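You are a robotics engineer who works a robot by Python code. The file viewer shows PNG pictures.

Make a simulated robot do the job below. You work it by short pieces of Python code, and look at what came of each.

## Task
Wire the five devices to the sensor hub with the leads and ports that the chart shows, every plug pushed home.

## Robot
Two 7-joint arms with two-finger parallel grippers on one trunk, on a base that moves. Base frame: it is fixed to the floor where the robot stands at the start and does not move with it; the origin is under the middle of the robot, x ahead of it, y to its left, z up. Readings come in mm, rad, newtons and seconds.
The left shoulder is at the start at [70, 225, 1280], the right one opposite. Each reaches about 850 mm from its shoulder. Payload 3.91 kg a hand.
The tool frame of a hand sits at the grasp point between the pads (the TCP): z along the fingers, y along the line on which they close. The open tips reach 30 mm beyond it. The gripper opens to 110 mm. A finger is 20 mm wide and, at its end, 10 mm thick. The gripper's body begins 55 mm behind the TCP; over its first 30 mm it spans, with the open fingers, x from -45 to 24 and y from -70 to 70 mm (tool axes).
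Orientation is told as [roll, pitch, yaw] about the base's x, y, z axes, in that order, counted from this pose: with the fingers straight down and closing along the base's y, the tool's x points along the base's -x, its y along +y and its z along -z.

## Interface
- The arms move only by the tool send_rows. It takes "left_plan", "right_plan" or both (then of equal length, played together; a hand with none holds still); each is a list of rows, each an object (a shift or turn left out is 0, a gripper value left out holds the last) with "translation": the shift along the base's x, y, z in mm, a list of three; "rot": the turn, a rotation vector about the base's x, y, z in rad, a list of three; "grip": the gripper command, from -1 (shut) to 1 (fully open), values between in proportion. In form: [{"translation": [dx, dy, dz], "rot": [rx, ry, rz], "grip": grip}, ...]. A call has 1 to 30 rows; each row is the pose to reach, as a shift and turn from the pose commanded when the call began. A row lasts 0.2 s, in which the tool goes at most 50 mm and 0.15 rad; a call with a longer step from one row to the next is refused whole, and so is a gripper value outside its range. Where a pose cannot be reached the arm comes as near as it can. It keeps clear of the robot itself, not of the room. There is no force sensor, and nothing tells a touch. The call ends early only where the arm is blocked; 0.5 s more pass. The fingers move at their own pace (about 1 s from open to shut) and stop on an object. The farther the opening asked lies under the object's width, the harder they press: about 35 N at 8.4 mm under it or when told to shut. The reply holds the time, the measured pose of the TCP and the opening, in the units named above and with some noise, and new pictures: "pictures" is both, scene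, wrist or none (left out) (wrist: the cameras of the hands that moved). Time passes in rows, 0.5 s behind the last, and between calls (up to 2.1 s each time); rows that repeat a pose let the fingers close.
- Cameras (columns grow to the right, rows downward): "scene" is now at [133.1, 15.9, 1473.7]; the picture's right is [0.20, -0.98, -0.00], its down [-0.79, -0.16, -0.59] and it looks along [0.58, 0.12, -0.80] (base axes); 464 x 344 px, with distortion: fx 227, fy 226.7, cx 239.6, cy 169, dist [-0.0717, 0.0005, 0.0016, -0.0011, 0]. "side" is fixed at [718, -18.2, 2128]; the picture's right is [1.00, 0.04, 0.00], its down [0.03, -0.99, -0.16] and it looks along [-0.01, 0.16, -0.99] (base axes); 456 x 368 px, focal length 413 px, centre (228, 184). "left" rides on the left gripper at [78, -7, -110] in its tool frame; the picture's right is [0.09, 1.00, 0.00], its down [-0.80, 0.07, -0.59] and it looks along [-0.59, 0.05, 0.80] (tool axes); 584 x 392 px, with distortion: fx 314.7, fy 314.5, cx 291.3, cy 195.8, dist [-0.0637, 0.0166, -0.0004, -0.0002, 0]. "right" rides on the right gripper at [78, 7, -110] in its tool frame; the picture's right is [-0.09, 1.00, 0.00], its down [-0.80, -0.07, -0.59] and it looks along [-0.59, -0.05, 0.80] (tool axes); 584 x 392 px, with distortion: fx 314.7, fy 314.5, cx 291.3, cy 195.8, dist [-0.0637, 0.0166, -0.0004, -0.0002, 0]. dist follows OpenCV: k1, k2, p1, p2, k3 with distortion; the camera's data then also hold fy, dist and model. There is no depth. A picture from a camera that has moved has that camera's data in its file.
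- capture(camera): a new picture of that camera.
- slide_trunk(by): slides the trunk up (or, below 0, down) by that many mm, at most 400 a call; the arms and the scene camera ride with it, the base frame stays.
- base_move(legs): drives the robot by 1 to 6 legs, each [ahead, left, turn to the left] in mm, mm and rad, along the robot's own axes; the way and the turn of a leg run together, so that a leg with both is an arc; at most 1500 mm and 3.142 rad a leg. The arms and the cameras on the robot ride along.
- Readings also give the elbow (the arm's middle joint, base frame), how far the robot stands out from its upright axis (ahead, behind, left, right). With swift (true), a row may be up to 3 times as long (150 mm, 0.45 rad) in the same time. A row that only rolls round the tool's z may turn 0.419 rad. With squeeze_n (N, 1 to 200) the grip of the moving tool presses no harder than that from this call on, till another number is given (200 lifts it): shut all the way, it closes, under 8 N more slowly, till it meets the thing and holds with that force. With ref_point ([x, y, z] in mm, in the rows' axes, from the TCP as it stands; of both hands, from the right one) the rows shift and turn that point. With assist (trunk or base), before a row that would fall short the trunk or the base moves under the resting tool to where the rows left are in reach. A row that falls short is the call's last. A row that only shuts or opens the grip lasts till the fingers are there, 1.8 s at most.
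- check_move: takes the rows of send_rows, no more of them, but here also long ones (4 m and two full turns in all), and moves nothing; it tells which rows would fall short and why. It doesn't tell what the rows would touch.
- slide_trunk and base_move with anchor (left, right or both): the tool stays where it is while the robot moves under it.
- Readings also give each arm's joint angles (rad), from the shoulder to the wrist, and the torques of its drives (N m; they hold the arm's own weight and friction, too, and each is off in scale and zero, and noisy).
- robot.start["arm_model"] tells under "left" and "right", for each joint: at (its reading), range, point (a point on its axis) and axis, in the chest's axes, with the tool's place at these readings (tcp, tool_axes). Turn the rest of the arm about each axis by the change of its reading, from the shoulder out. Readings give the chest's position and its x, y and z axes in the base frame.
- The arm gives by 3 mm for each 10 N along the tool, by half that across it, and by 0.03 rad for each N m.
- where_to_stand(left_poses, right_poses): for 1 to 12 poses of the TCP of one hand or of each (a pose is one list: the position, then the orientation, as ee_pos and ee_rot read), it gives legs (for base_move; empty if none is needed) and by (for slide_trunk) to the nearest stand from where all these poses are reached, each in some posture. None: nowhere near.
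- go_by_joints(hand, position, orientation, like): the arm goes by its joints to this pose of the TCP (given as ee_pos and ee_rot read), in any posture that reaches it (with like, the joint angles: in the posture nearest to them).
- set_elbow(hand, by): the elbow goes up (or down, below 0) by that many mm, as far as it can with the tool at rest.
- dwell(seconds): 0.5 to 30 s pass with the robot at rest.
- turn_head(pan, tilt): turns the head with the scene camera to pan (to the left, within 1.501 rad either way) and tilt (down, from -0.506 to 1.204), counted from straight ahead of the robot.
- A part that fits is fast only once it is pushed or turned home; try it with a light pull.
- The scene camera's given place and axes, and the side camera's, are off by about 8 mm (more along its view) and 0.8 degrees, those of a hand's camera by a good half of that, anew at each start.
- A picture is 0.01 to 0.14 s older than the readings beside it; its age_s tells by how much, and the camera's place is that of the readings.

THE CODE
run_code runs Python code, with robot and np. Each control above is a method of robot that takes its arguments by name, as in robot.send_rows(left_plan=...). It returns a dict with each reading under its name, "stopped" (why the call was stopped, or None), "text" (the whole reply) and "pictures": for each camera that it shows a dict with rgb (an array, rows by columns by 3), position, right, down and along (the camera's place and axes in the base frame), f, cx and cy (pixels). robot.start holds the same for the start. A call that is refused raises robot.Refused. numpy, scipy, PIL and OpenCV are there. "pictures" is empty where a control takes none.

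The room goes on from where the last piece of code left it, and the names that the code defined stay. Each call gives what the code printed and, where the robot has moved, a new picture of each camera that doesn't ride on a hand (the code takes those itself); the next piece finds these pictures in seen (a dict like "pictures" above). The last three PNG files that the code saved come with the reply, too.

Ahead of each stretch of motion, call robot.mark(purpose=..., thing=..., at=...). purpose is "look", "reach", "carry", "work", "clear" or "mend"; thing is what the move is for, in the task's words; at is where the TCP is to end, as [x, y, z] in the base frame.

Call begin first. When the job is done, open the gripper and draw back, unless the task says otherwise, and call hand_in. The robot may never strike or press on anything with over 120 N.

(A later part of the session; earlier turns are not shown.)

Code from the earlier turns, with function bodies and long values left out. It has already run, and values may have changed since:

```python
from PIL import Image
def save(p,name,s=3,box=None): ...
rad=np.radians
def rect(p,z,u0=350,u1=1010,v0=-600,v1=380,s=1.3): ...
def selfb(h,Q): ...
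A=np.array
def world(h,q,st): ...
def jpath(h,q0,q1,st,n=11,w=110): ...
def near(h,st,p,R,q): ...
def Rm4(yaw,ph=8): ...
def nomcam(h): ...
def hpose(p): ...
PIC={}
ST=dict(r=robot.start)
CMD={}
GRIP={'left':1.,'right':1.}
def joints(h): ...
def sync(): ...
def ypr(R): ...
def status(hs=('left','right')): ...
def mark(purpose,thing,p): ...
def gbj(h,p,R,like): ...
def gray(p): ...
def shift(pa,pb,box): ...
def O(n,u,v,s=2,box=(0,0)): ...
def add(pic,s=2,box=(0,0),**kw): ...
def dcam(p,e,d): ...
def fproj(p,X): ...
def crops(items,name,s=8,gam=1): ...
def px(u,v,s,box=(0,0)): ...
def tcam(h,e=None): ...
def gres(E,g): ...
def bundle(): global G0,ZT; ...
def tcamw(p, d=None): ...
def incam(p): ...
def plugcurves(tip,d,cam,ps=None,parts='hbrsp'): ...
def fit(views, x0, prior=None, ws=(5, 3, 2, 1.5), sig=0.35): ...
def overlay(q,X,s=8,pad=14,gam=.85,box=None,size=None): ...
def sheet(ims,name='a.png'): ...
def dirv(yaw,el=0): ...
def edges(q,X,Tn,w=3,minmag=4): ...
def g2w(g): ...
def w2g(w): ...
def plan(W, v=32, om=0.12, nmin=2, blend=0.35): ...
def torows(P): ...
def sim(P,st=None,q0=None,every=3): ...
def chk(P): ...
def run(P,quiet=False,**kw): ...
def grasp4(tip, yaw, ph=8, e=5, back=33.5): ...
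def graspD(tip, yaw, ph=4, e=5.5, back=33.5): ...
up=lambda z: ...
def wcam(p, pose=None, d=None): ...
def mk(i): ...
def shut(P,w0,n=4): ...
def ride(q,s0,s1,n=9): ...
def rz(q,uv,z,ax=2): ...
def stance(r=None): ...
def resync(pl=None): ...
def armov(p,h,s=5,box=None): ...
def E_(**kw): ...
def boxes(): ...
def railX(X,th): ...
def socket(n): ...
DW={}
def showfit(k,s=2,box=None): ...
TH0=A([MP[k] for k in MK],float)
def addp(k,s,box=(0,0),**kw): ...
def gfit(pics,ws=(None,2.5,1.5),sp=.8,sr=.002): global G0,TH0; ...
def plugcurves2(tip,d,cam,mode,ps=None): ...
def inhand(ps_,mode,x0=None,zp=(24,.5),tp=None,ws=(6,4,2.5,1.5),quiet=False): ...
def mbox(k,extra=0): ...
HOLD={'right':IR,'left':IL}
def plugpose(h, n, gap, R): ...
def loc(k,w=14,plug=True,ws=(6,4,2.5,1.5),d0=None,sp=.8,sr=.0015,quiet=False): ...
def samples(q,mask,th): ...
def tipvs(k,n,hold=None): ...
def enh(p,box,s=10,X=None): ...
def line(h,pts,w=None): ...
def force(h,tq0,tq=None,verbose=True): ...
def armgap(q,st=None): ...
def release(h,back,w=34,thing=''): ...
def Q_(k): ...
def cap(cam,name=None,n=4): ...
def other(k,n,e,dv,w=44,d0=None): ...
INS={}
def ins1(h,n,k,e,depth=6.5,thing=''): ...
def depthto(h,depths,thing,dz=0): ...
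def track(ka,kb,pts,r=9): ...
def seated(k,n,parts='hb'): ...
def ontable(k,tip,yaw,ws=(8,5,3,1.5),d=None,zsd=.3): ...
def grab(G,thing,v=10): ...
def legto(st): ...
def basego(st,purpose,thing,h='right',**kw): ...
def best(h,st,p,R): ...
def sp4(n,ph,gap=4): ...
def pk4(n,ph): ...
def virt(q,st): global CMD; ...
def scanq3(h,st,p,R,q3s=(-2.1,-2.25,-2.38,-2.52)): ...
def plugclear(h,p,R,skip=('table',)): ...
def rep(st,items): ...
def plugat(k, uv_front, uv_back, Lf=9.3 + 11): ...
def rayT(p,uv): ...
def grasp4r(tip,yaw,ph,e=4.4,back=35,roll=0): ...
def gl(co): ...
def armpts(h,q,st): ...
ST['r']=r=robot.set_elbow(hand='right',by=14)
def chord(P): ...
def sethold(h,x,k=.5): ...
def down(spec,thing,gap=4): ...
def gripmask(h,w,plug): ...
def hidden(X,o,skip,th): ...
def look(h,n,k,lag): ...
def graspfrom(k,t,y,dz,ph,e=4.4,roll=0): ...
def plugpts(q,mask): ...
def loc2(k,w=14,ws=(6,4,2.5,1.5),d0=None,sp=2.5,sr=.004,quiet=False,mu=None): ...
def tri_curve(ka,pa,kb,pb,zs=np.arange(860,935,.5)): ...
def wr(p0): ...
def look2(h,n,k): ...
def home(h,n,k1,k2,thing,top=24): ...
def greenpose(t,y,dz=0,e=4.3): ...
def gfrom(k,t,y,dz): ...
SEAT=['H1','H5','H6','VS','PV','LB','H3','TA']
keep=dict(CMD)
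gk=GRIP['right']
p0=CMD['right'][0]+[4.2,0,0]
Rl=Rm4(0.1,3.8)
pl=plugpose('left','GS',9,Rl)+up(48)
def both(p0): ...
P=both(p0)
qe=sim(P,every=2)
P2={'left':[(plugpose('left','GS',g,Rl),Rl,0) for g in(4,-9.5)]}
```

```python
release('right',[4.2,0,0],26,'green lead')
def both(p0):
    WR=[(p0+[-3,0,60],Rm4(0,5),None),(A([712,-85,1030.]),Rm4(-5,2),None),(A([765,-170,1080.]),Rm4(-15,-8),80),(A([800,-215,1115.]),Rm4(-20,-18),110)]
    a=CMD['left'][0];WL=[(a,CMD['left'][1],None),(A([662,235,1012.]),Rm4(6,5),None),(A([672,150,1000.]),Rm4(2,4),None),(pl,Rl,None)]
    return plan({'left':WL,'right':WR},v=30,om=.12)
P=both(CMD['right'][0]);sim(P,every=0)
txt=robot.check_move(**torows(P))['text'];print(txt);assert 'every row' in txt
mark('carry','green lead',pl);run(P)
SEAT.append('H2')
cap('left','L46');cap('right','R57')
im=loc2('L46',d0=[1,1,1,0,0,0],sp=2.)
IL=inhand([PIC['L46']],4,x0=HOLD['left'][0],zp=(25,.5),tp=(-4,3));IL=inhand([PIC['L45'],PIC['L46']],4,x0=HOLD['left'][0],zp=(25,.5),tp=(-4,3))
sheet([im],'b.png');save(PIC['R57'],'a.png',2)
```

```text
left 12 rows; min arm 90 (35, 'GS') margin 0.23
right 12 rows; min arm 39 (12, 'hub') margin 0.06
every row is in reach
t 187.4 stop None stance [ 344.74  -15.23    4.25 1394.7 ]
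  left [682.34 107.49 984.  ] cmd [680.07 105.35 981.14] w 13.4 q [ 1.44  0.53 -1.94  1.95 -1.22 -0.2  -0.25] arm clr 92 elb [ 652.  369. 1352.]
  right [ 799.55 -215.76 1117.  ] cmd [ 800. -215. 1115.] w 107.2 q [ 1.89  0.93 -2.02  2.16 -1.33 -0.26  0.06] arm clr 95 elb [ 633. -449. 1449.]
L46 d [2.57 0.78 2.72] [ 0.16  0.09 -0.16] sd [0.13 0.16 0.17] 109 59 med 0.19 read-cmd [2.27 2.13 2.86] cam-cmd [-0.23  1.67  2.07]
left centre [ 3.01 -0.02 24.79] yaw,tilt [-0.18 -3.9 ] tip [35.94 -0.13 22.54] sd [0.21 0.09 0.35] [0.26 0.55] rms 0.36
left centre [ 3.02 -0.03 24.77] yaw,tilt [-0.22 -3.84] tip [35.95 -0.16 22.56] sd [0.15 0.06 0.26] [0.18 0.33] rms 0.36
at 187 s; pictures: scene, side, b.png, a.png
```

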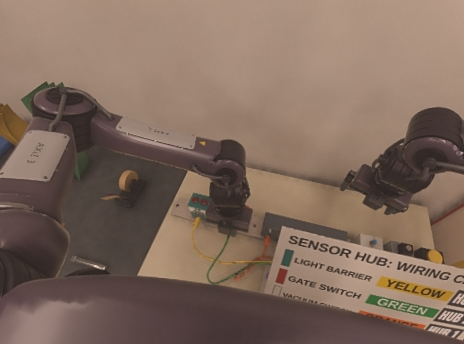

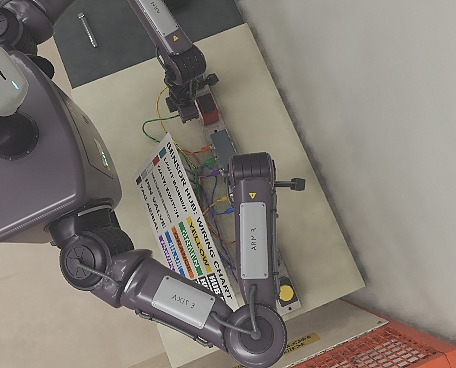

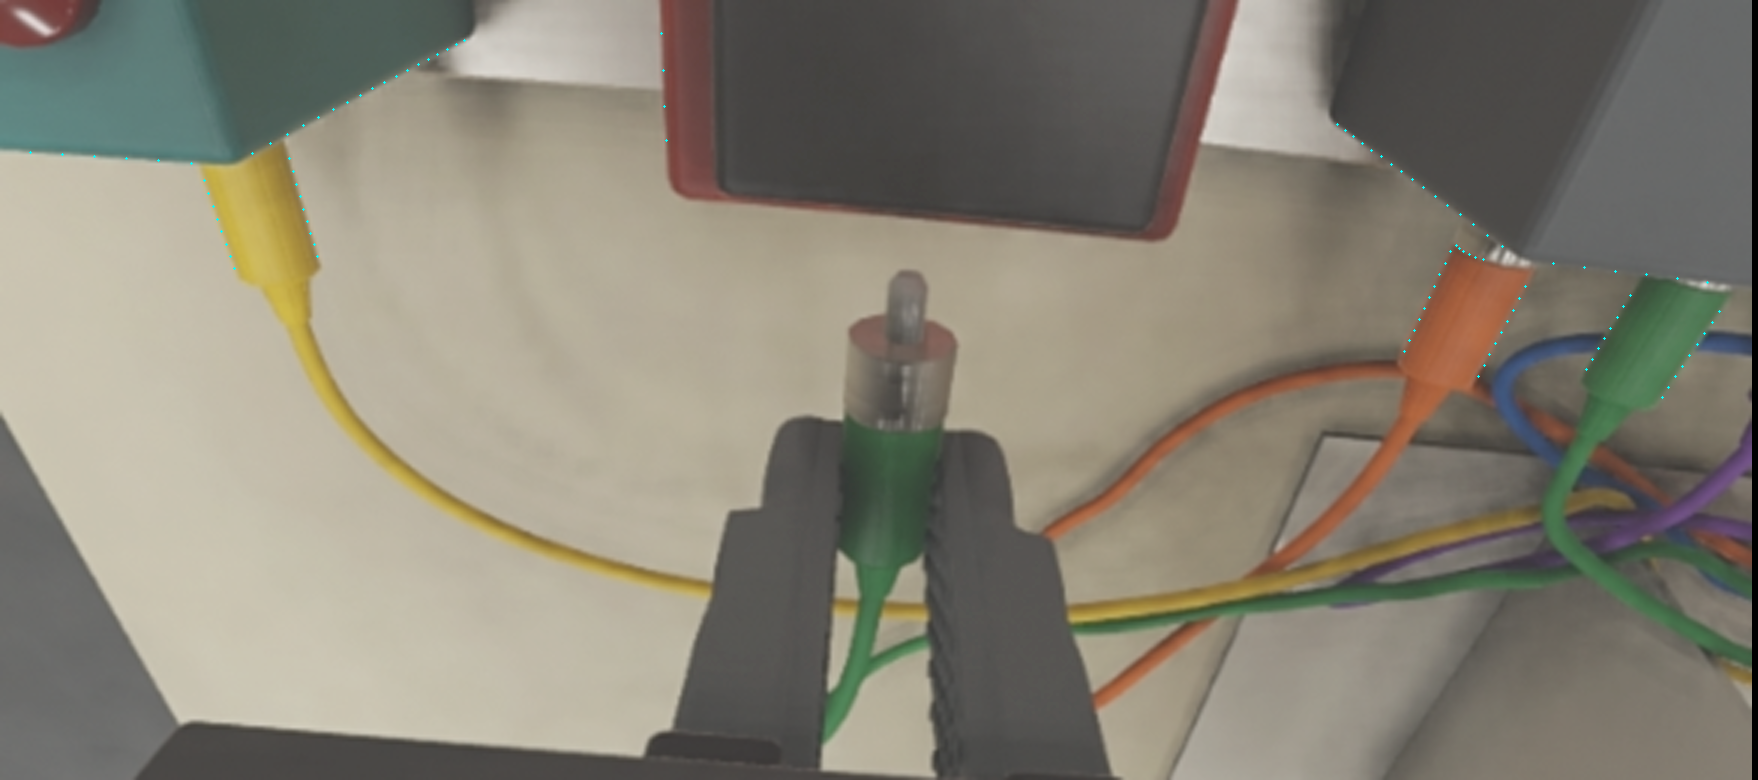

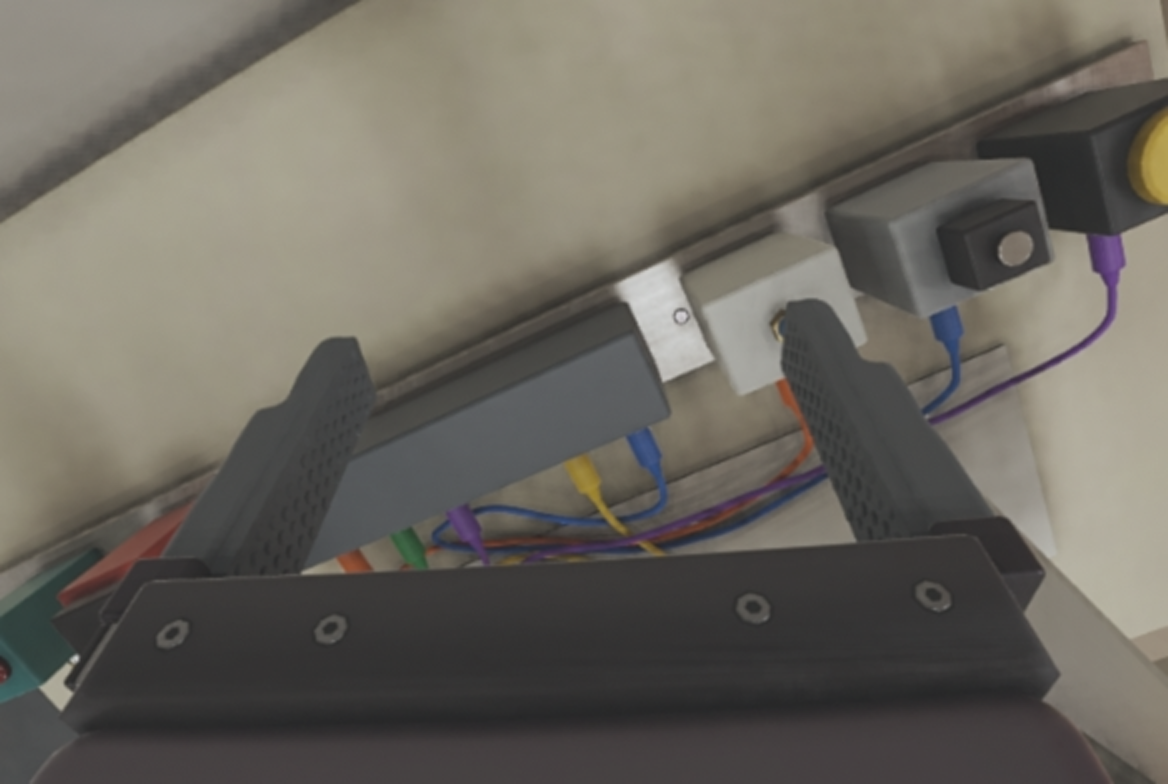

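```python
q=Q_('L46')
for z in(970,975,980,985): print(z,[rz(q,A(c)/3,z,2)[:2].round(1) for c in((718,190.),(1148,229.))])
sethold('left',IL)
Rl=Rm4(0.2,3.8)
down({'left':('GS',Rl,DW['L46'][:3])},'green lead',gap=4.5)
cap('left','L47')
im=loc2('L47',w=0,d0=DW['L46'],mu=DW['L46'],sp=1.2,sr=.003);print(tipvs('L47','GS'));sheet([im],'b.png')
```

```text
970 [array([728.8, 129.7]), array([729.1,  79.5])]
975 [array([730.4, 129. ]), array([730.7,  80.9])]
980 [array([732. , 128.2]), array([732.3,  82.4])]
985 [array([733.6, 127.4]), array([733.9,  83.9])]
left 6 rows; min arm 88 (20, 'topGS') margin 0.26
[(7, 'GS'), (7, 'GS'), (8, 'GS'), (7, 'GS'), (5, 'GS'), (5, 'GS')]
t 189.0 stop None stance [ 344.45  -15.64    4.25 1397.2 ]
  left [681.31 105.43 932.9 ] cmd [681.99 104.54 930.39] w 13.4 q [ 1.34  0.48 -2.01  1.82 -1.11 -0.27 -0.33] arm clr 91 elb [ 651.  356. 1329.]
L47 d [0.78 0.34 2.94] [ 0.06  0.13 -0.2 ] sd [0.07 0.28 0.14] 67 38 med 0.15 read-cmd [-0.69  0.89  2.51] cam-cmd [-1.44  0.97  2.25]
(array([-6.35, -0.53,  0.14]), array([ 1.,  0., -0.]))
at 189 s; pictures: scene, side, b.png
```

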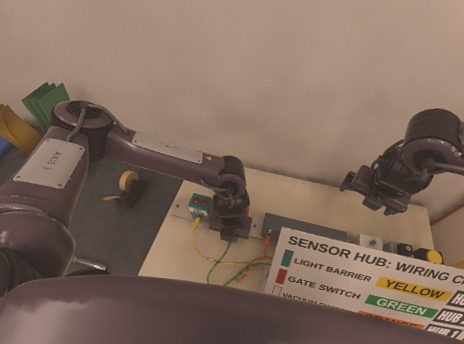

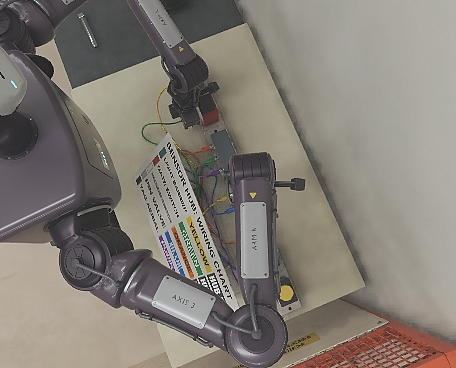

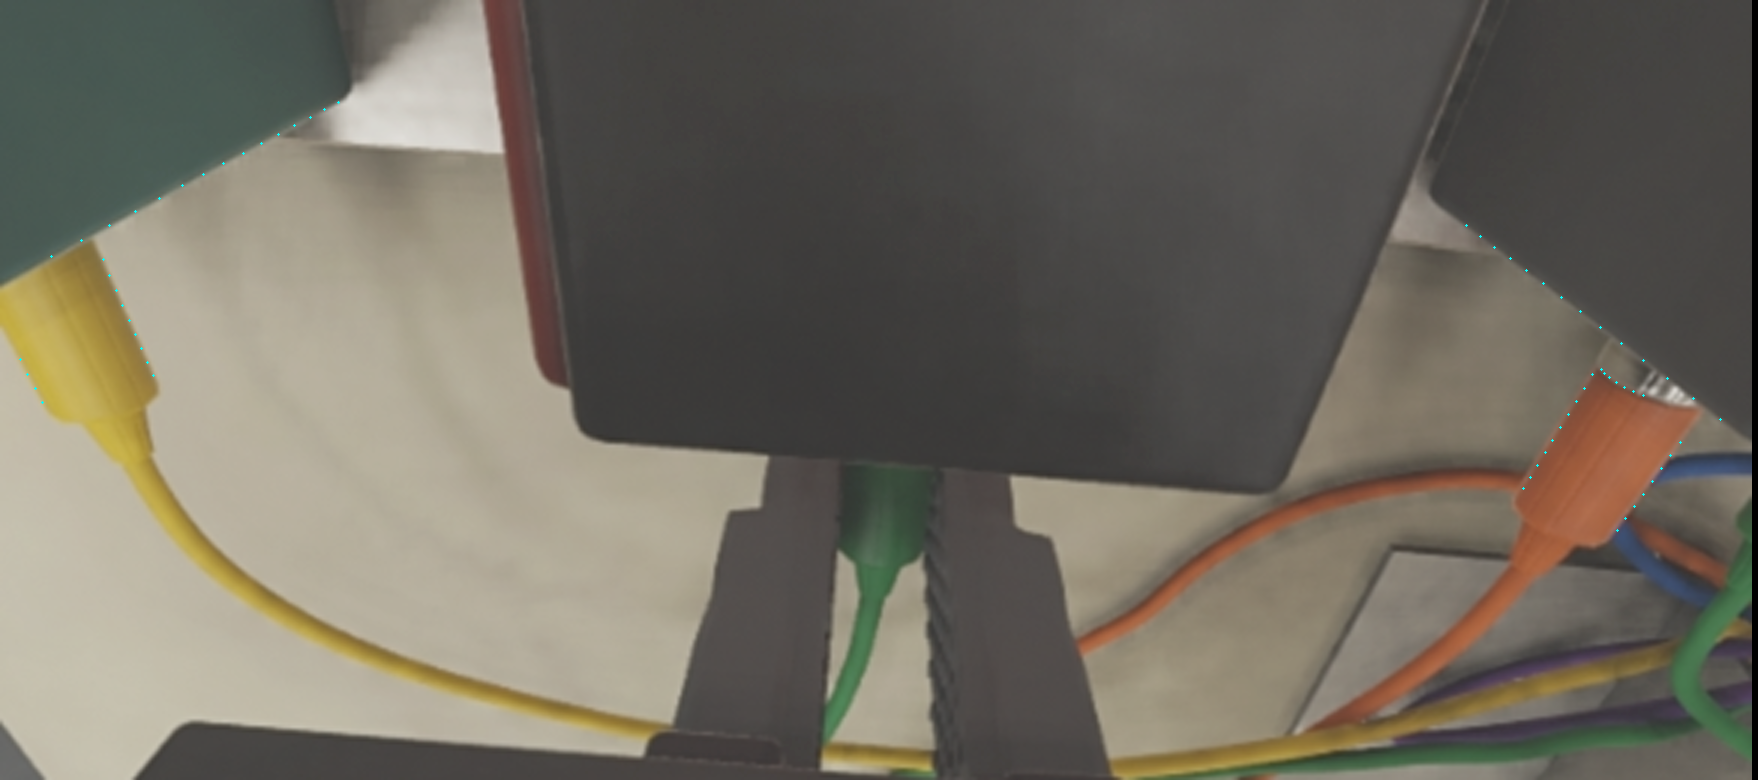

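```python
q=Q_('L47')
for z in(970,975,980,985): print(z,[rz(q,A(c)/3,z,2)[:2].round(1) for c in((578,436.),(1282,492.))])
ins1('left','GS','L47',A([-6.3,-.45,.1]),thing='green lead into the gate switch')
look2('left','GS','L48');status(['left']);sheet([look2.im],'b.png')
```

```text
970 [array([726.2, 131.6]), array([726.6,  77.5])]
975 [array([729.4, 129.9]), array([729.7,  80.3])]
980 [array([732.5, 128.2]), array([732.9,  83.1])]
985 [array([735.7, 126.6]), array([736. ,  85.9])]
L48 cmd depth 6.5 tip-socket [ 1.42  0.51 -1.11] by reading [ 2.6  -0.19 -0.43] F [ 7.88  0.06 -3.28] w 13.4
t 190.2 stop None stance [ 340.46  -14.52    4.26 1397.2 ]
  left [690.37 105.86 932.5 ] cmd [694.79 104.99 930.29] w 13.4 q [ 1.34  0.47 -2.    1.78 -1.11 -0.23 -0.36] arm clr 95 elb [ 654.  355. 1329.]
at 190 s; pictures: scene, side, b.png
```

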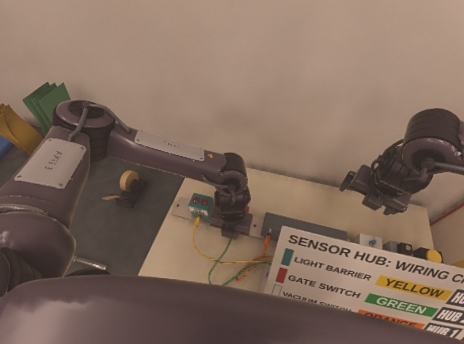

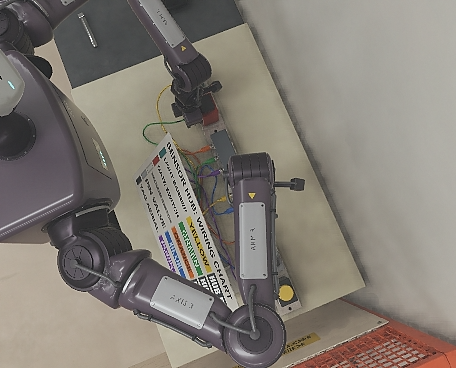

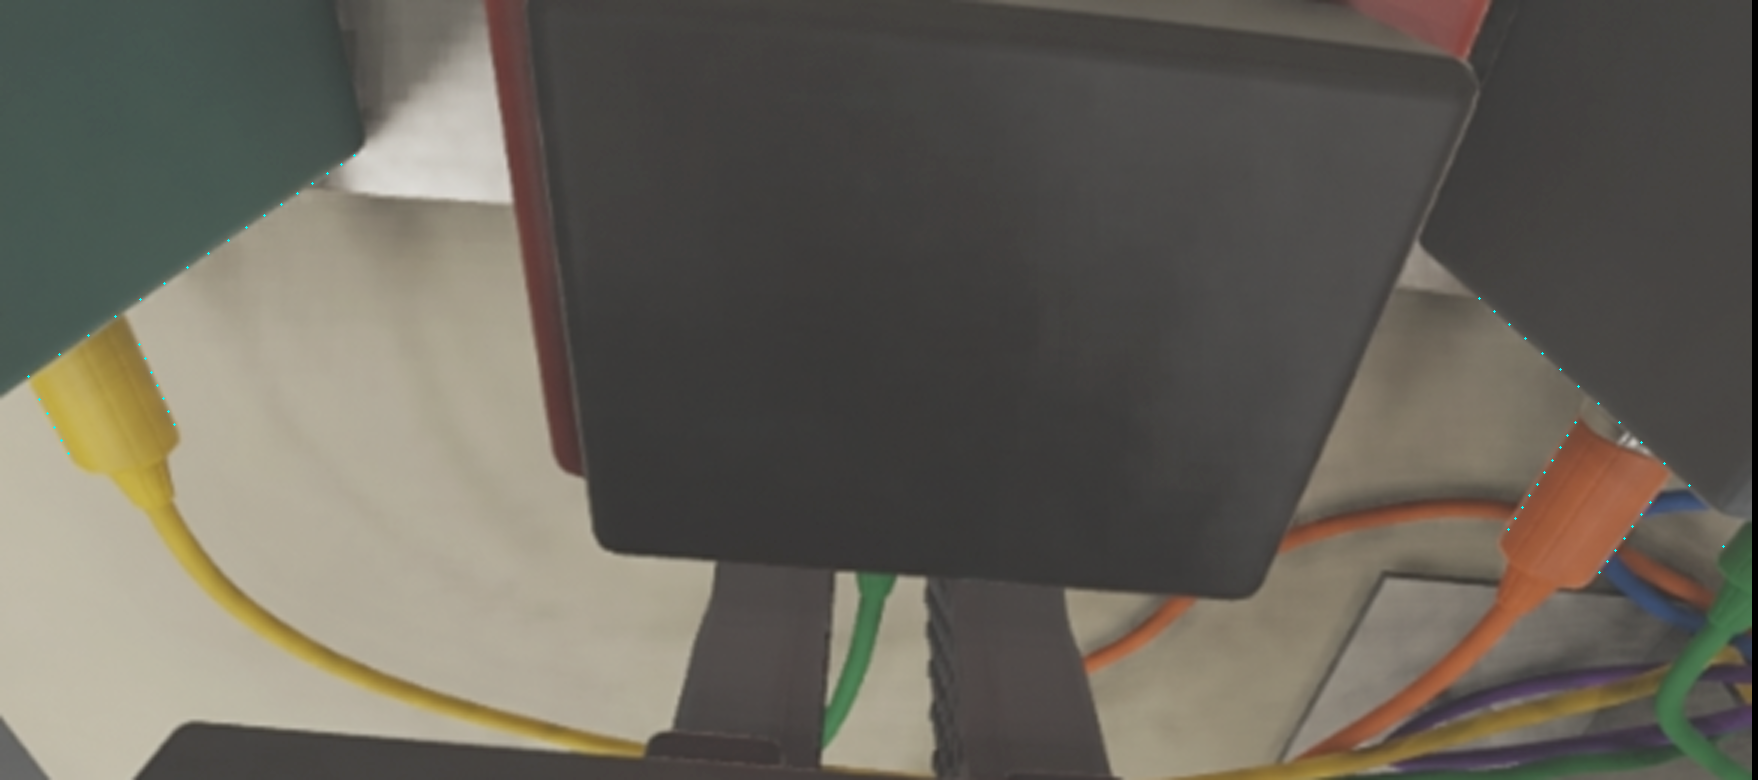

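```python
cur=(CMD['left'][0]-INS['left']['base'])[0]
P=line('left',[[d-cur,-.3,.9] for d in(7.5,9.5,11.5)]);mark('work','green lead into the gate switch',P['left'][-1][0]);run(P,quiet=True)
look2('left','GS','L49');status(['left']);sheet([look2.im],'b.png')
```

```text
L49 cmd depth 11.5 tip-socket [ 5.55  0.5  -0.23] by reading [ 6.4  -0.42  0.3 ] F [ 8.39  0.32 -2.85] w 13.4
t 191.0 stop None stance [ 340.61  -15.9     4.25 1396.9 ]
  left [694.23 105.67 933.3 ] cmd [699.79 104.69 931.19] w 13.4 q [ 1.35  0.47 -2.    1.76 -1.11 -0.22 -0.37] arm clr 96 elb [ 656.  355. 1329.]
at 191 s; pictures: scene, side, b.png
```

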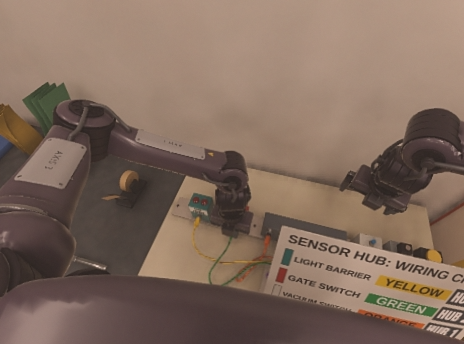

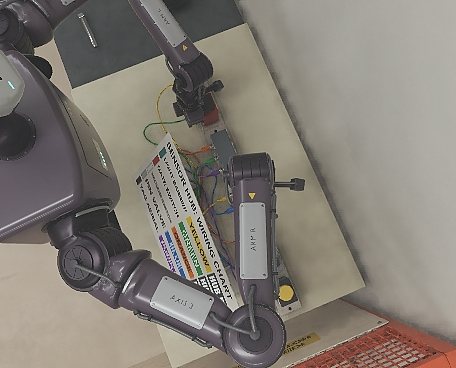

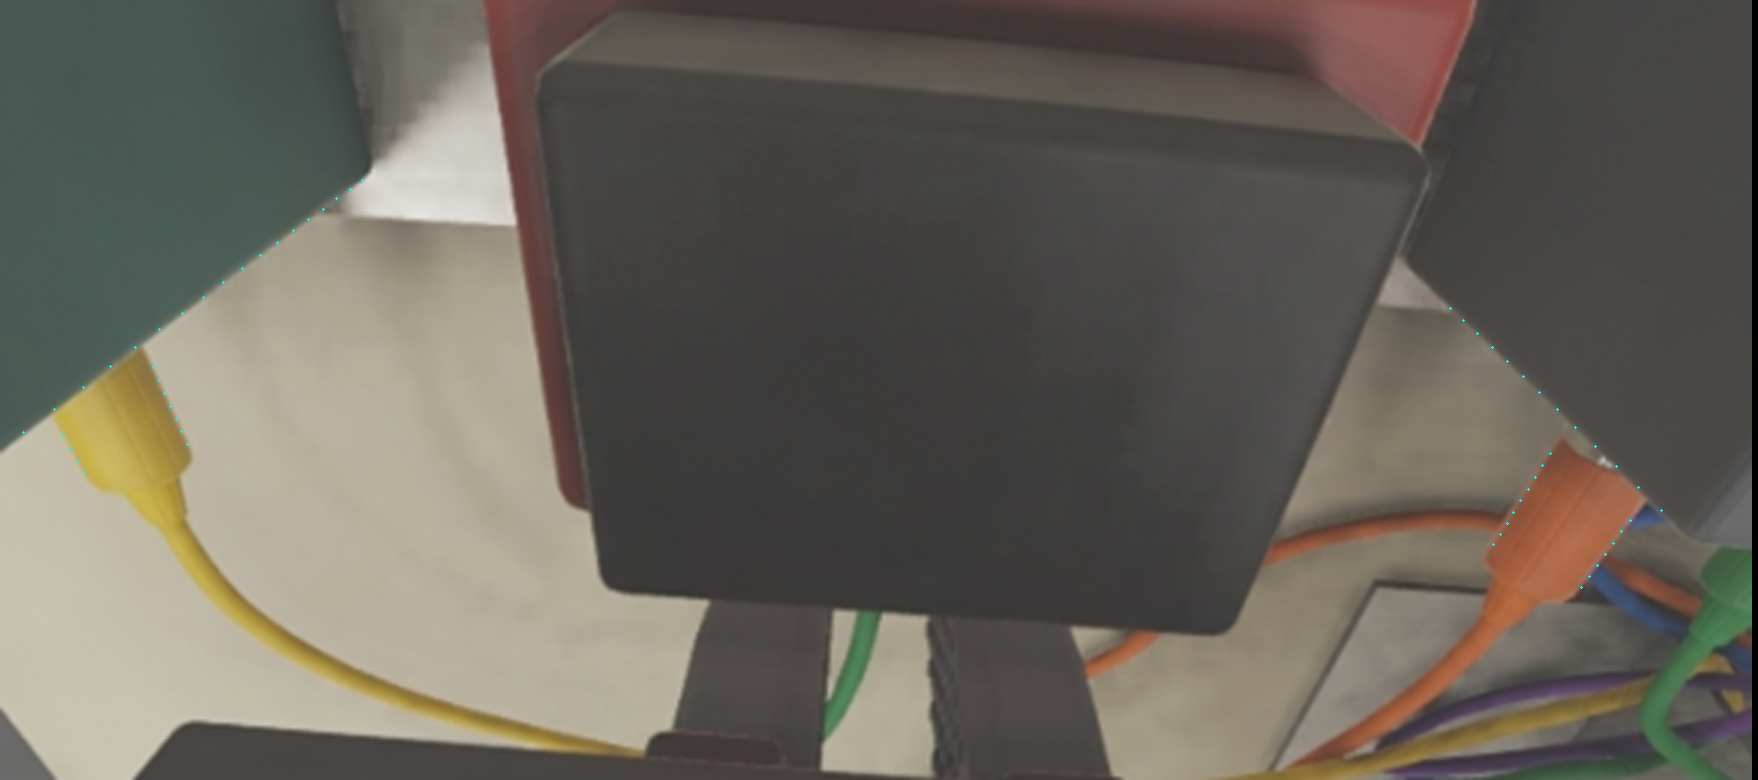

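```python
thing='green lead into the gate switch'
depthto('left',[14.5,18,21.5,25],thing)
e=look2('left','GS','L50');ims=[look2.im]
if 8.7<e[0]<12:
    depthto('left',[20,15,10.3,6.3],thing+' (light pull)');look2('left','GS','L51');ims.append(look2.im);status(['left'])
Image.fromarray(np.vstack(ims)).save('b.png')
```

```text
L50 cmd depth 25.0 tip-socket [10.08  0.6   0.04] by reading [10.95 -0.51 -0.33] F [20.51  0.84 -5.2 ] w 13.5
L51 cmd depth 6.3 tip-socket [ 9.79  0.19 -0.5 ] by reading [ 9.31 -1.03 -0.3 ] F [-1.74  0.49  3.63] w 13.4
t 193.3 stop None stance [ 344.09  -14.72    4.23 1396.3 ]
  left [696.99 104.98 932.5 ] cmd [694.59 104.69 931.19] w 13.4 q [ 1.34  0.47 -2.    1.77 -1.11 -0.24 -0.37] arm clr 99 elb [ 655.  353. 1328.]
at 193 s; pictures: scene, side, b.png
```

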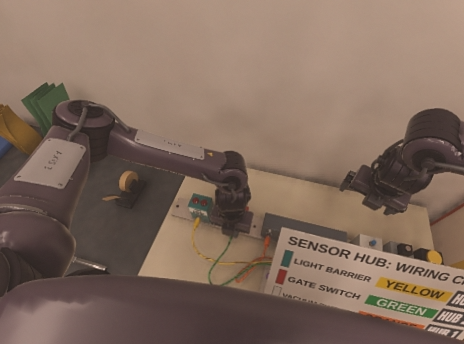

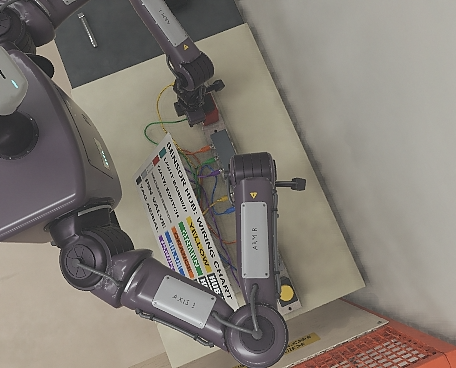

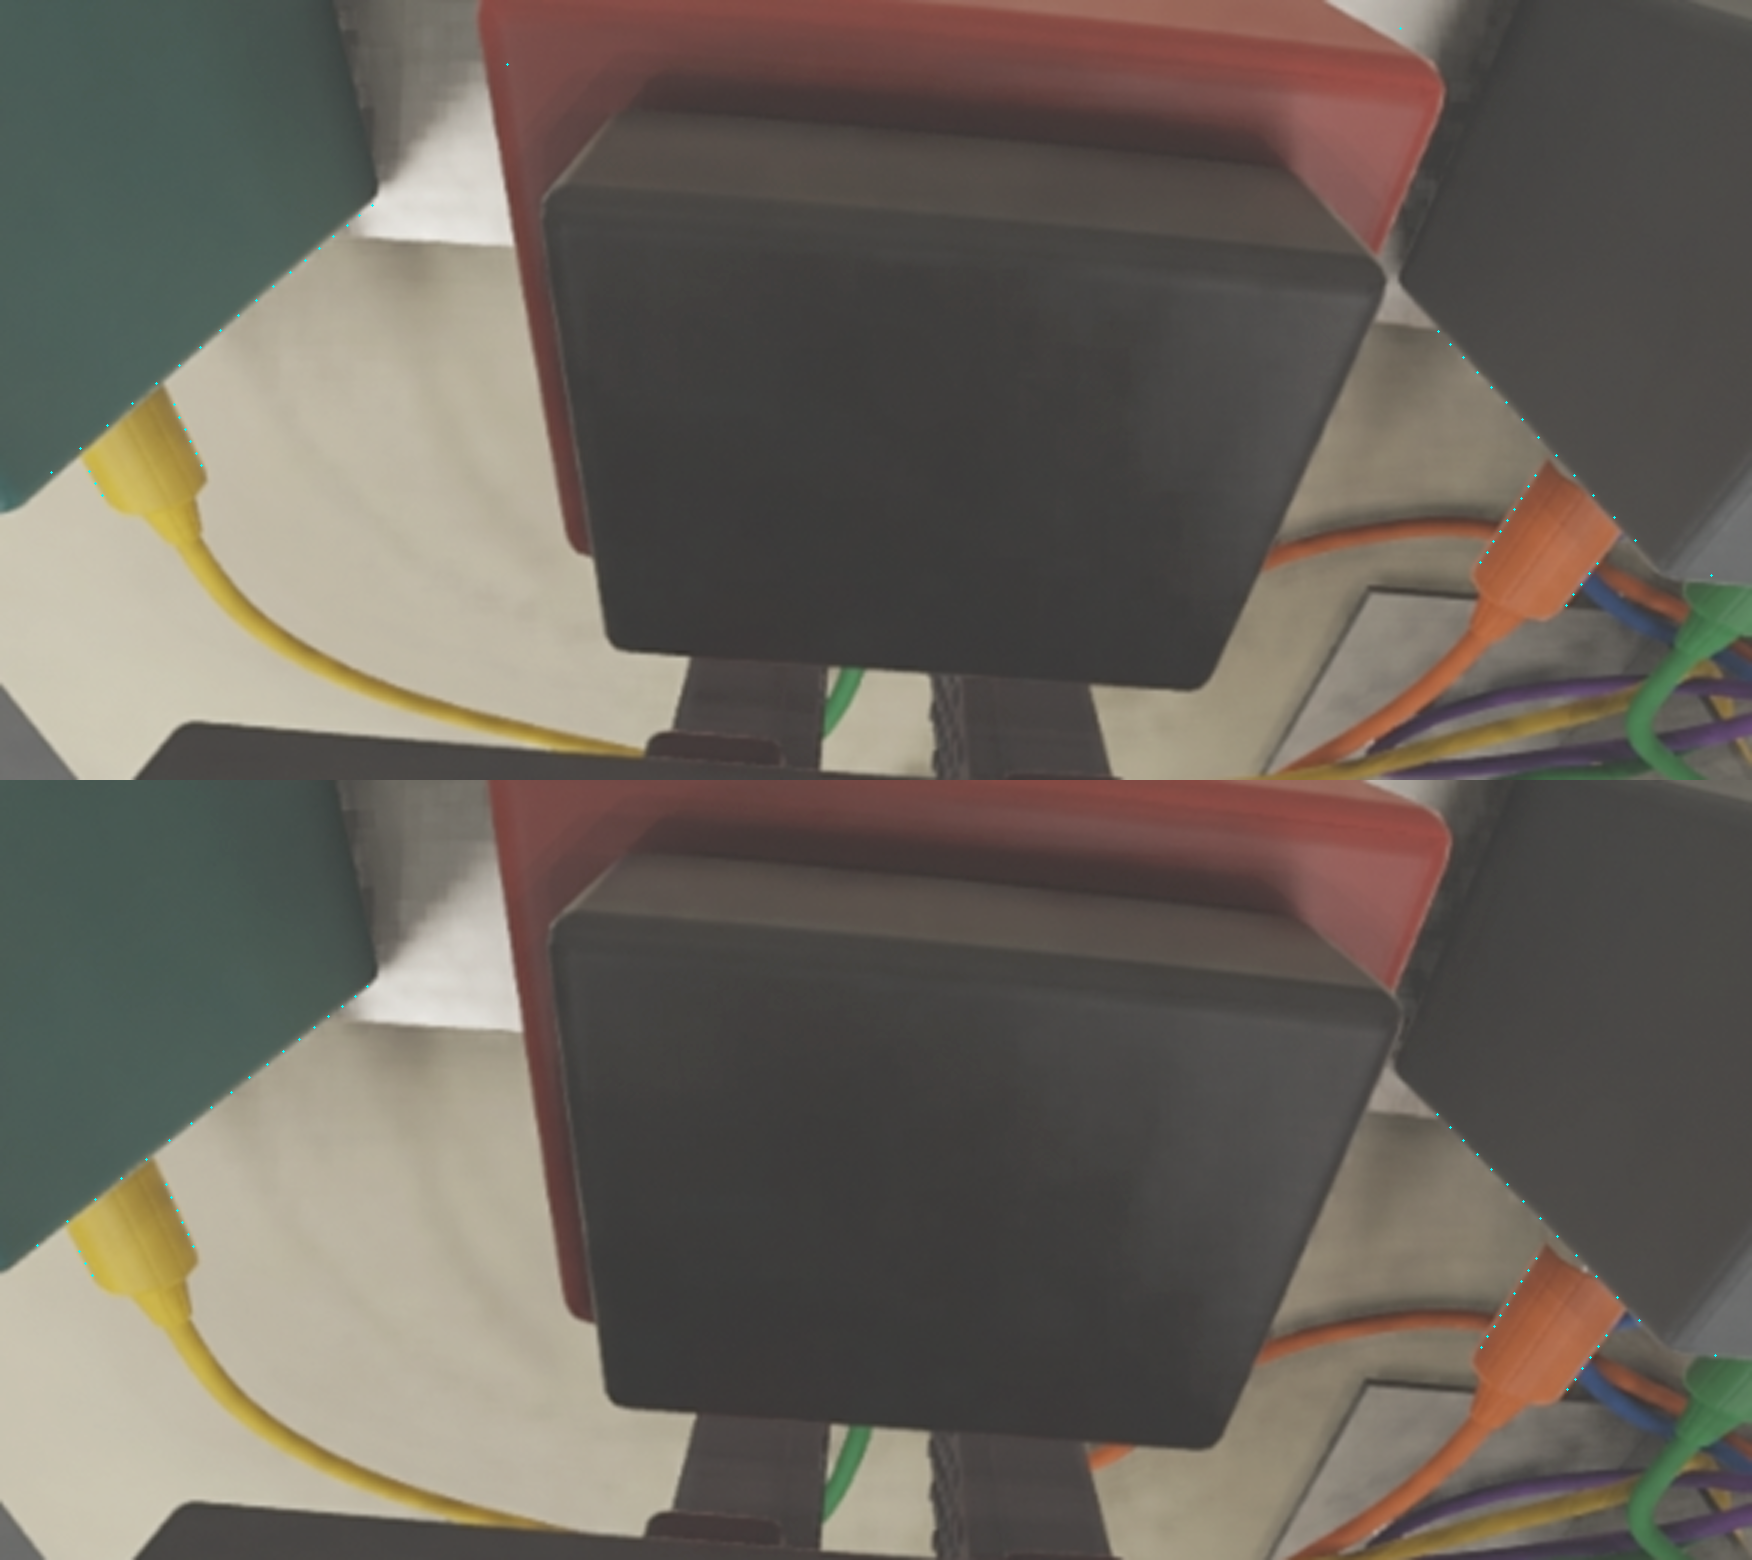

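```python
release('left',[3.2,0,0],36,'green lead')
p0=CMD['left'][0]
W={'left':[(p0+[-3,0,55],Rm4(0,4),None),(A([665,125,1025.]),Rm4(4,3),100)]}
P=plan(W,v=30,om=.12);sim(P,every=0)
mark('clear','green lead',W['left'][-1][0]);run(P)
cap('left','L52');cap('right','R58');cap('side','T10',n=8)
SEAT.append('GS')
keepS=list(SEAT);SEAT=[]
loc('L52',w=100,plug=False,d0=[1,1,2,0,0,0],sp=2.5,sr=.004);loc('R58',w=108,plug=False,d0=[0,0,2,0,0,0],sp=2.5,sr=.004)
SEAT=keepS
save(PIC['L52'],'a.png',2);sheet([showfit('R58',2)],'b.png')
```

```text
left 6 rows; min arm 95 (11, 'topGS') margin 0.18
t 195.9 stop None stance [ 344.43  -14.21    4.25 1401.9 ]
  left [ 665.38  124.18 1025.4 ] cmd [ 665.  125. 1025.] w 100.0 q [ 1.51  0.63 -1.93  2.11 -1.26 -0.19 -0.13] arm clr 106 elb [ 634.  394. 1381.]
L52 d [ 0.81  0.53 -0.5 ] [ 0.01 -0.02  0.  ] sd [0.37 1.66 2.11] 36 med 0.24 read-cmd [ 0.38 -0.82  0.4 ] cam-cmd [-0.84  1.32 -0.1 ]
R58 d [-1.37 -0.49  1.8 ] [-0.27  0.03  0.01] sd [0.61 0.55 0.56] 168 med 0.16 read-cmd [-0.52 -2.15  1.5 ] cam-cmd [ 0.58 -1.01  2.57]
at 196 s; pictures: scene, side, a.png, b.png
```

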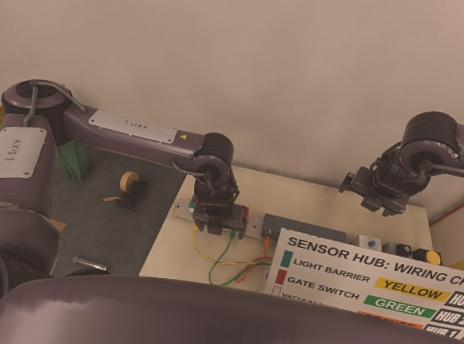

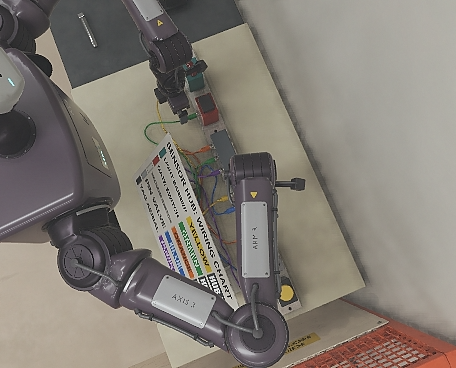

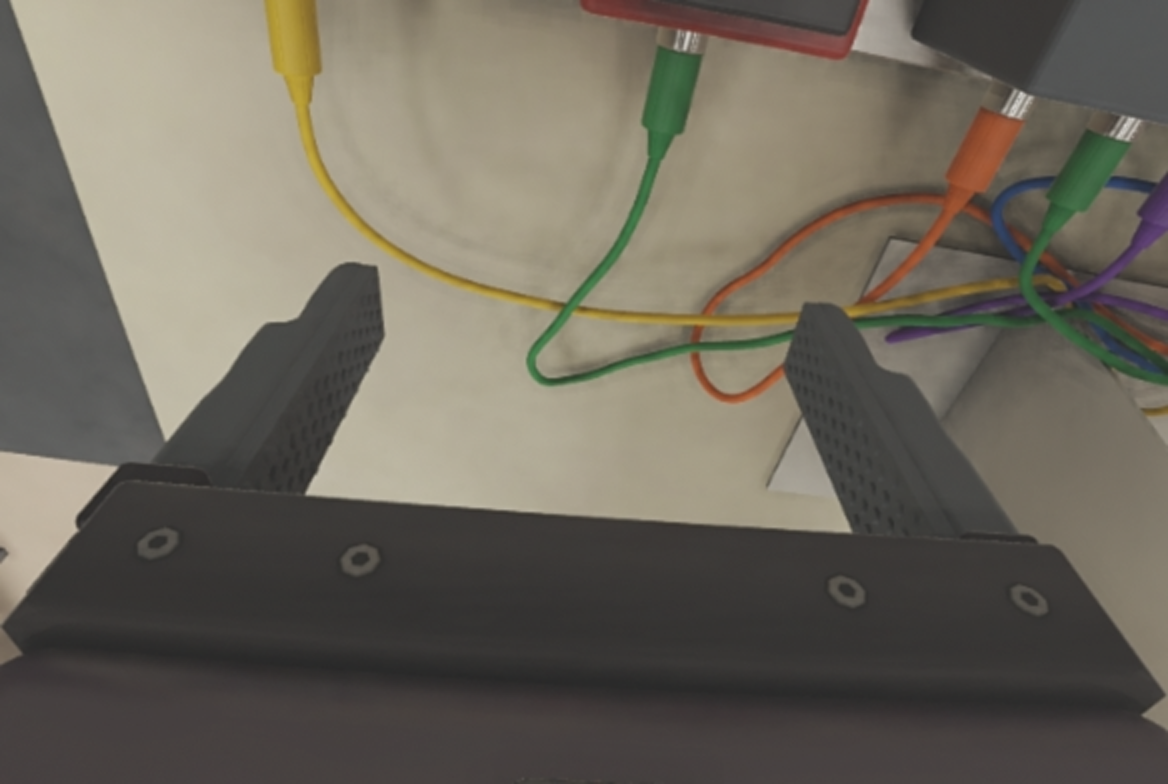

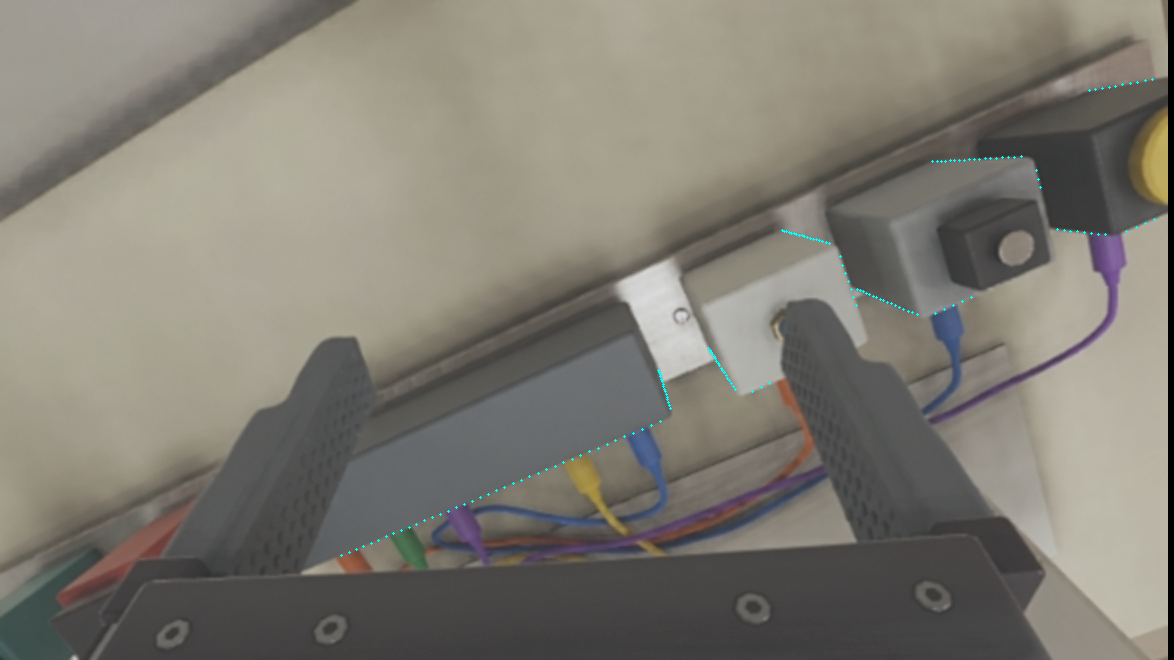

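```python
def depthfit(k,n,parts='r'):
    q=Q_(k);s=socket(n)
    def cv(x,q):
        tip=s+A([x[0],x[1],0]);X,Tn=plugcurves(tip,dirv(rad(.2)),q['position'],parts=parts+'h');ok=~hidden(X+[1,0,0],q['position'],None,TH0);return X[cv.ok if cv.ok is not None else ok],Tn[cv.ok if cv.ok is not None else ok]
    X,Tn=plugcurves(s+[9.3,0,0],dirv(rad(.2)),q['position'],parts=parts+'h');uv=fproj(q,X)
    cv.ok=~hidden(X+[1,0,0],q['position'],None,TH0)&(uv[:,1]>4)&(uv[:,0]>4)&(uv[:,0]<580)
    x=fit([(lambda x:q,cv)],[9.3,0],lambda x:[x[1]/1.,0],ws=(4,3,2,1.5));print(k,n,'depth %.1f'%x[0],'side %.1f'%x[1],'sd %.2f'%fit.sd[0])
    return overlay(q,cv(x,q)[0],6,10)
loc2('L52',w=100,d0=DW['L52'],sp=2.)
ims=[]
for k,ns,parts in(('L52',('GS','H1','H2'),'rb'),('L52',('LB',),'r'),('L46',('LB','H1','H2'),'r'),('R52',('H1','H3','H5','H6'),'r'),('R58',('H3','H5','H6','PV','TA'),'r'),('R44',('PV',),'r'),('R36',('VS',),'r')):
    for n in ns:
        try: ims.append(depthfit(k,n,parts))
        except Exception as e: print(k,n,e)
sheet(ims[:7],'a.png');sheet(ims[7:],'b.png')
Image.fromarray(rect(PIC['T10'],908,560,800,-540,290,2.2)).save('c.png')
```

```text
L52 d [1.1  0.29 1.23] [ 0.09  0.02 -0.06] sd [0.2  0.35 0.3 ] 154 117 med 0.17 read-cmd [ 0.38 -0.82  0.4 ] cam-cmd [-0.84  1.32 -0.1 ]
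L52 GS depth 9.3 side 0.2 sd 0.06
L52 H1 depth 9.2 side 0.0 sd 0.06
L52 H2 depth 9.2 side -0.2 sd 0.08
L52 LB depth 9.3 side -0.1 sd 0.12
L46 LB depth 9.4 side -0.1 sd 0.12
L46 H1 depth 8.9 side 0.1 sd 0.13
L46 H2 depth 9.5 side 0.0 sd 0.13
R52 H1 depth 9.7 side -0.0 sd 0.20
R52 H3 depth 9.9 side 0.4 sd 0.17
R52 H5 depth 9.3 side -0.6 sd 0.14
R52 H6 depth 9.6 side 0.3 sd 0.11
R58 H3 depth 9.8 side -0.4 sd 0.24
R58 H5 depth 9.6 side -1.0 sd 0.25
R58 H6 depth 10.3 side -0.5 sd 0.32
R58 PV depth 10.1 side 1.1 sd 0.26
R58 TA depth 10.1 side 1.1 sd 0.21
R44 PV depth 9.8 side -0.2 sd 0.19
R36 VS depth 9.4 side 0.1 sd 0.15
at 196 s; pictures: c.png
```

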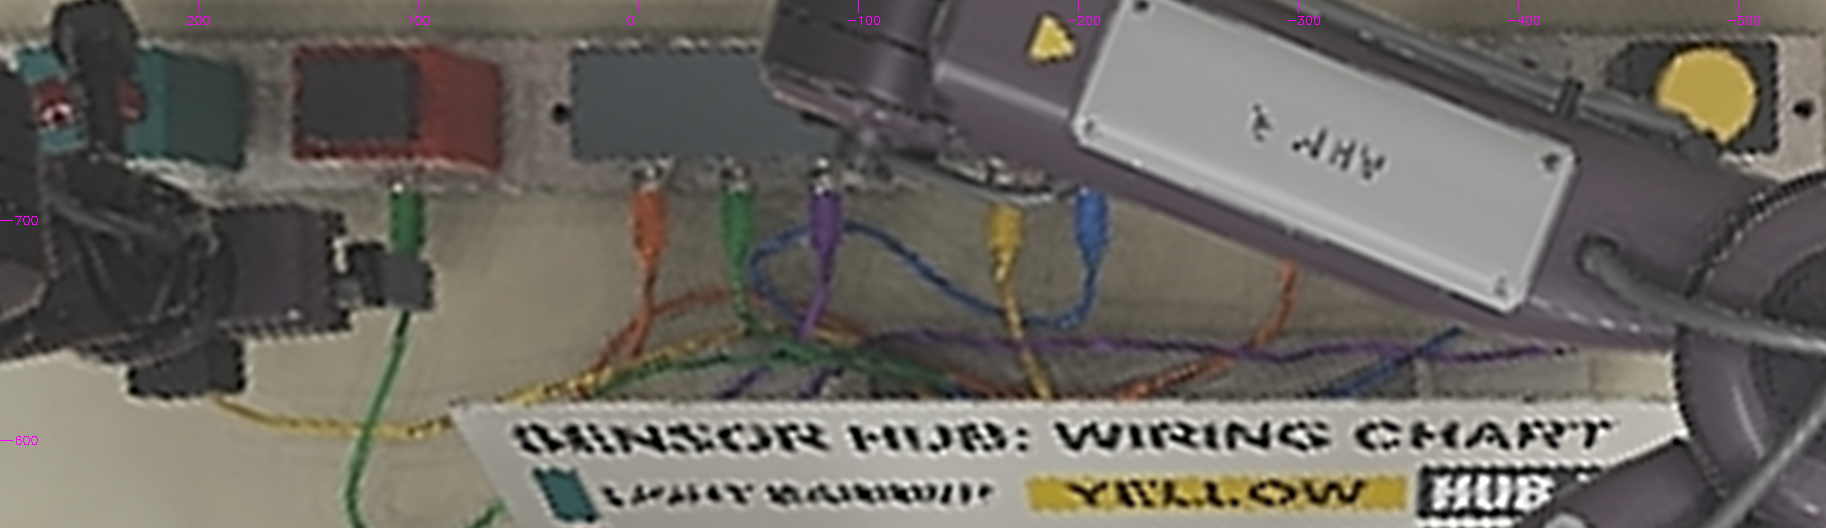

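```python
W={'left':[(A([625,190,1065.]),Rm4(10,0),110),(A([590,300,1085.]),Rm4(15,-5),110)]}
P=plan(W,v=36,om=.12);sim(P,every=0)
txt=robot.check_move(**torows(P))['text'];print(txt);assert 'every row' in txt
mark('clear','green lead',W['left'][-1][0]);run(P)
mark('clear','sensor hub',CMD['right'][0]+up(42));ST['r']=r=robot.slide_trunk(by=42.);print(r['stopped']);resync();status()
cap('side','T11',n=6);cap('scene','S_end',n=6);cap('right','R59')
save(PIC['T11'],'a.png',3);save(PIC['S_end'],'b.png',3);save(PIC['R59'],'c.png',2)
```

```text
l 5 [ 599.  273. 1080.] [ 1.13  1.41 -1.41  2.48 -1.44 -0.31 -0.36] NOIK arm 248 self 92 (132, 'LB')
   l 6 [ 592.  293. 1084.] [-0.02  1.44 -0.22  2.48 -1.44 -0.33 -0.46] NOIK arm 270 self 103 (139, 'LB')
   l 7 [ 590.  300. 1085.] [-0.3   1.5   0.05  2.48 -1.44 -0.31 -0.49] NOIK arm 281 self 110 (141, 'LB')
left 8 rows; min arm 109 (60, 'topGS') margin 0.03
left hand would fall short: row 7 (row 7: joint 4 at its end (1 is at the shoulder); short by 10.0 mm and 0.017 rad; another posture of the arm reaches the last pose; with assist the robot looks for a place from which the rows are in reach)
Traceback (most recent call last):
  File "code166", line 4, in <module>
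    txt=robot.check_move(**torows(P))['text'];print(txt);assert 'every row' in txt
                                                                ^^^^^^^^^^^^^^^^^^
AssertionError
at 196 s; pictures: scene, side
```

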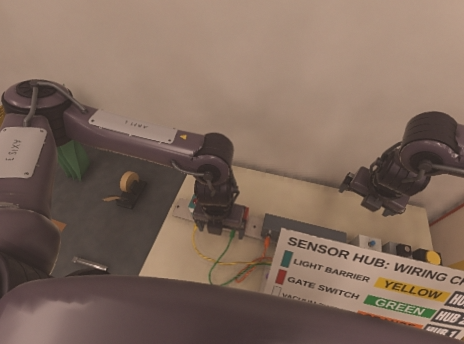

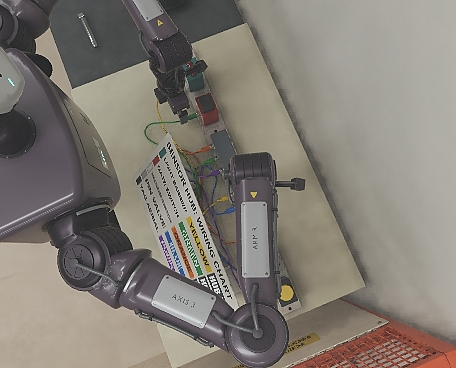

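```python
W={'left':[(A([650,205,1060.]),Rm4(12,4),110),(A([615,370,1070.]),Rm4(25,4),110)]}
P=plan(W,v=36,om=.12);sim(P,every=3)
txt=robot.check_move(**torows(P))['text'];print(txt);assert 'every row' in txt
mark('clear','green lead',W['left'][-1][0]);run(P)
mark('clear','sensor hub',CMD['right'][0]+up(42));ST['r']=r=robot.slide_trunk(by=42.);print(r['stopped']);resync();status()
cap('side','T11',n=6);cap('scene','S_end',n=6);cap('right','R59')
save(PIC['T11'],'a.png',3);save(PIC['S_end'],'b.png',3);save(PIC['R59'],'c.png',2)
```

```text
l 0 [ 664.  131. 1028.] [ 1.51  0.65 -1.93  2.11 -1.26 -0.18 -0.13]  arm 111 self 130 (57, 'topGS')
   l 3 [ 648.  212. 1058.] [ 1.61  0.99 -1.94  2.25 -1.3  -0.13 -0.2 ]  arm 191 self 115 (78, 'topGS')
   l 6 [ 628.  311. 1066.] [ 1.67  1.39 -1.98  2.27 -1.35 -0.11 -0.43]  arm 288 self 147 (99, 'LB')
   l 9 [ 615.  370. 1070.] [ 1.7   1.59 -1.97  2.21 -1.4  -0.1  -0.6 ]  arm 308 self 184 (119, 'LB')
left 10 rows; min arm 111 (57, 'topGS') margin 0.07
every row is in reach
t 198.8 stop None stance [ 342.35  -12.73    4.25 1403.8 ]
  left [ 616.92  371.7  1070.3 ] cmd [ 615.  370. 1070.] w 110.3 q [ 1.7   1.59 -1.97  2.21 -1.4  -0.1  -0.61] arm clr 309 elb [ 391.  513. 1400.]
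None
t 200.0 stop None stance [ 343.17  -13.1     4.25 1442.1 ]
  left [ 616.38  370.74 1112.4 ] cmd [ 616.21  371.36 1112.49] w 110.3 q [ 1.69  1.59 -1.95  2.21 -1.41 -0.1  -0.6 ] arm clr 308 elb [ 388.  515. 1437.]
  right [ 799.69 -214.73 1158.8 ] cmd [ 800.51 -214.02 1159.34] w 107.2 q [ 1.88  0.92 -2.03  2.15 -1.31 -0.28  0.05] arm clr 108 elb [ 635. -447. 1495.]
at 200 s; pictures: scene, side, a.png, b.png, c.png
```

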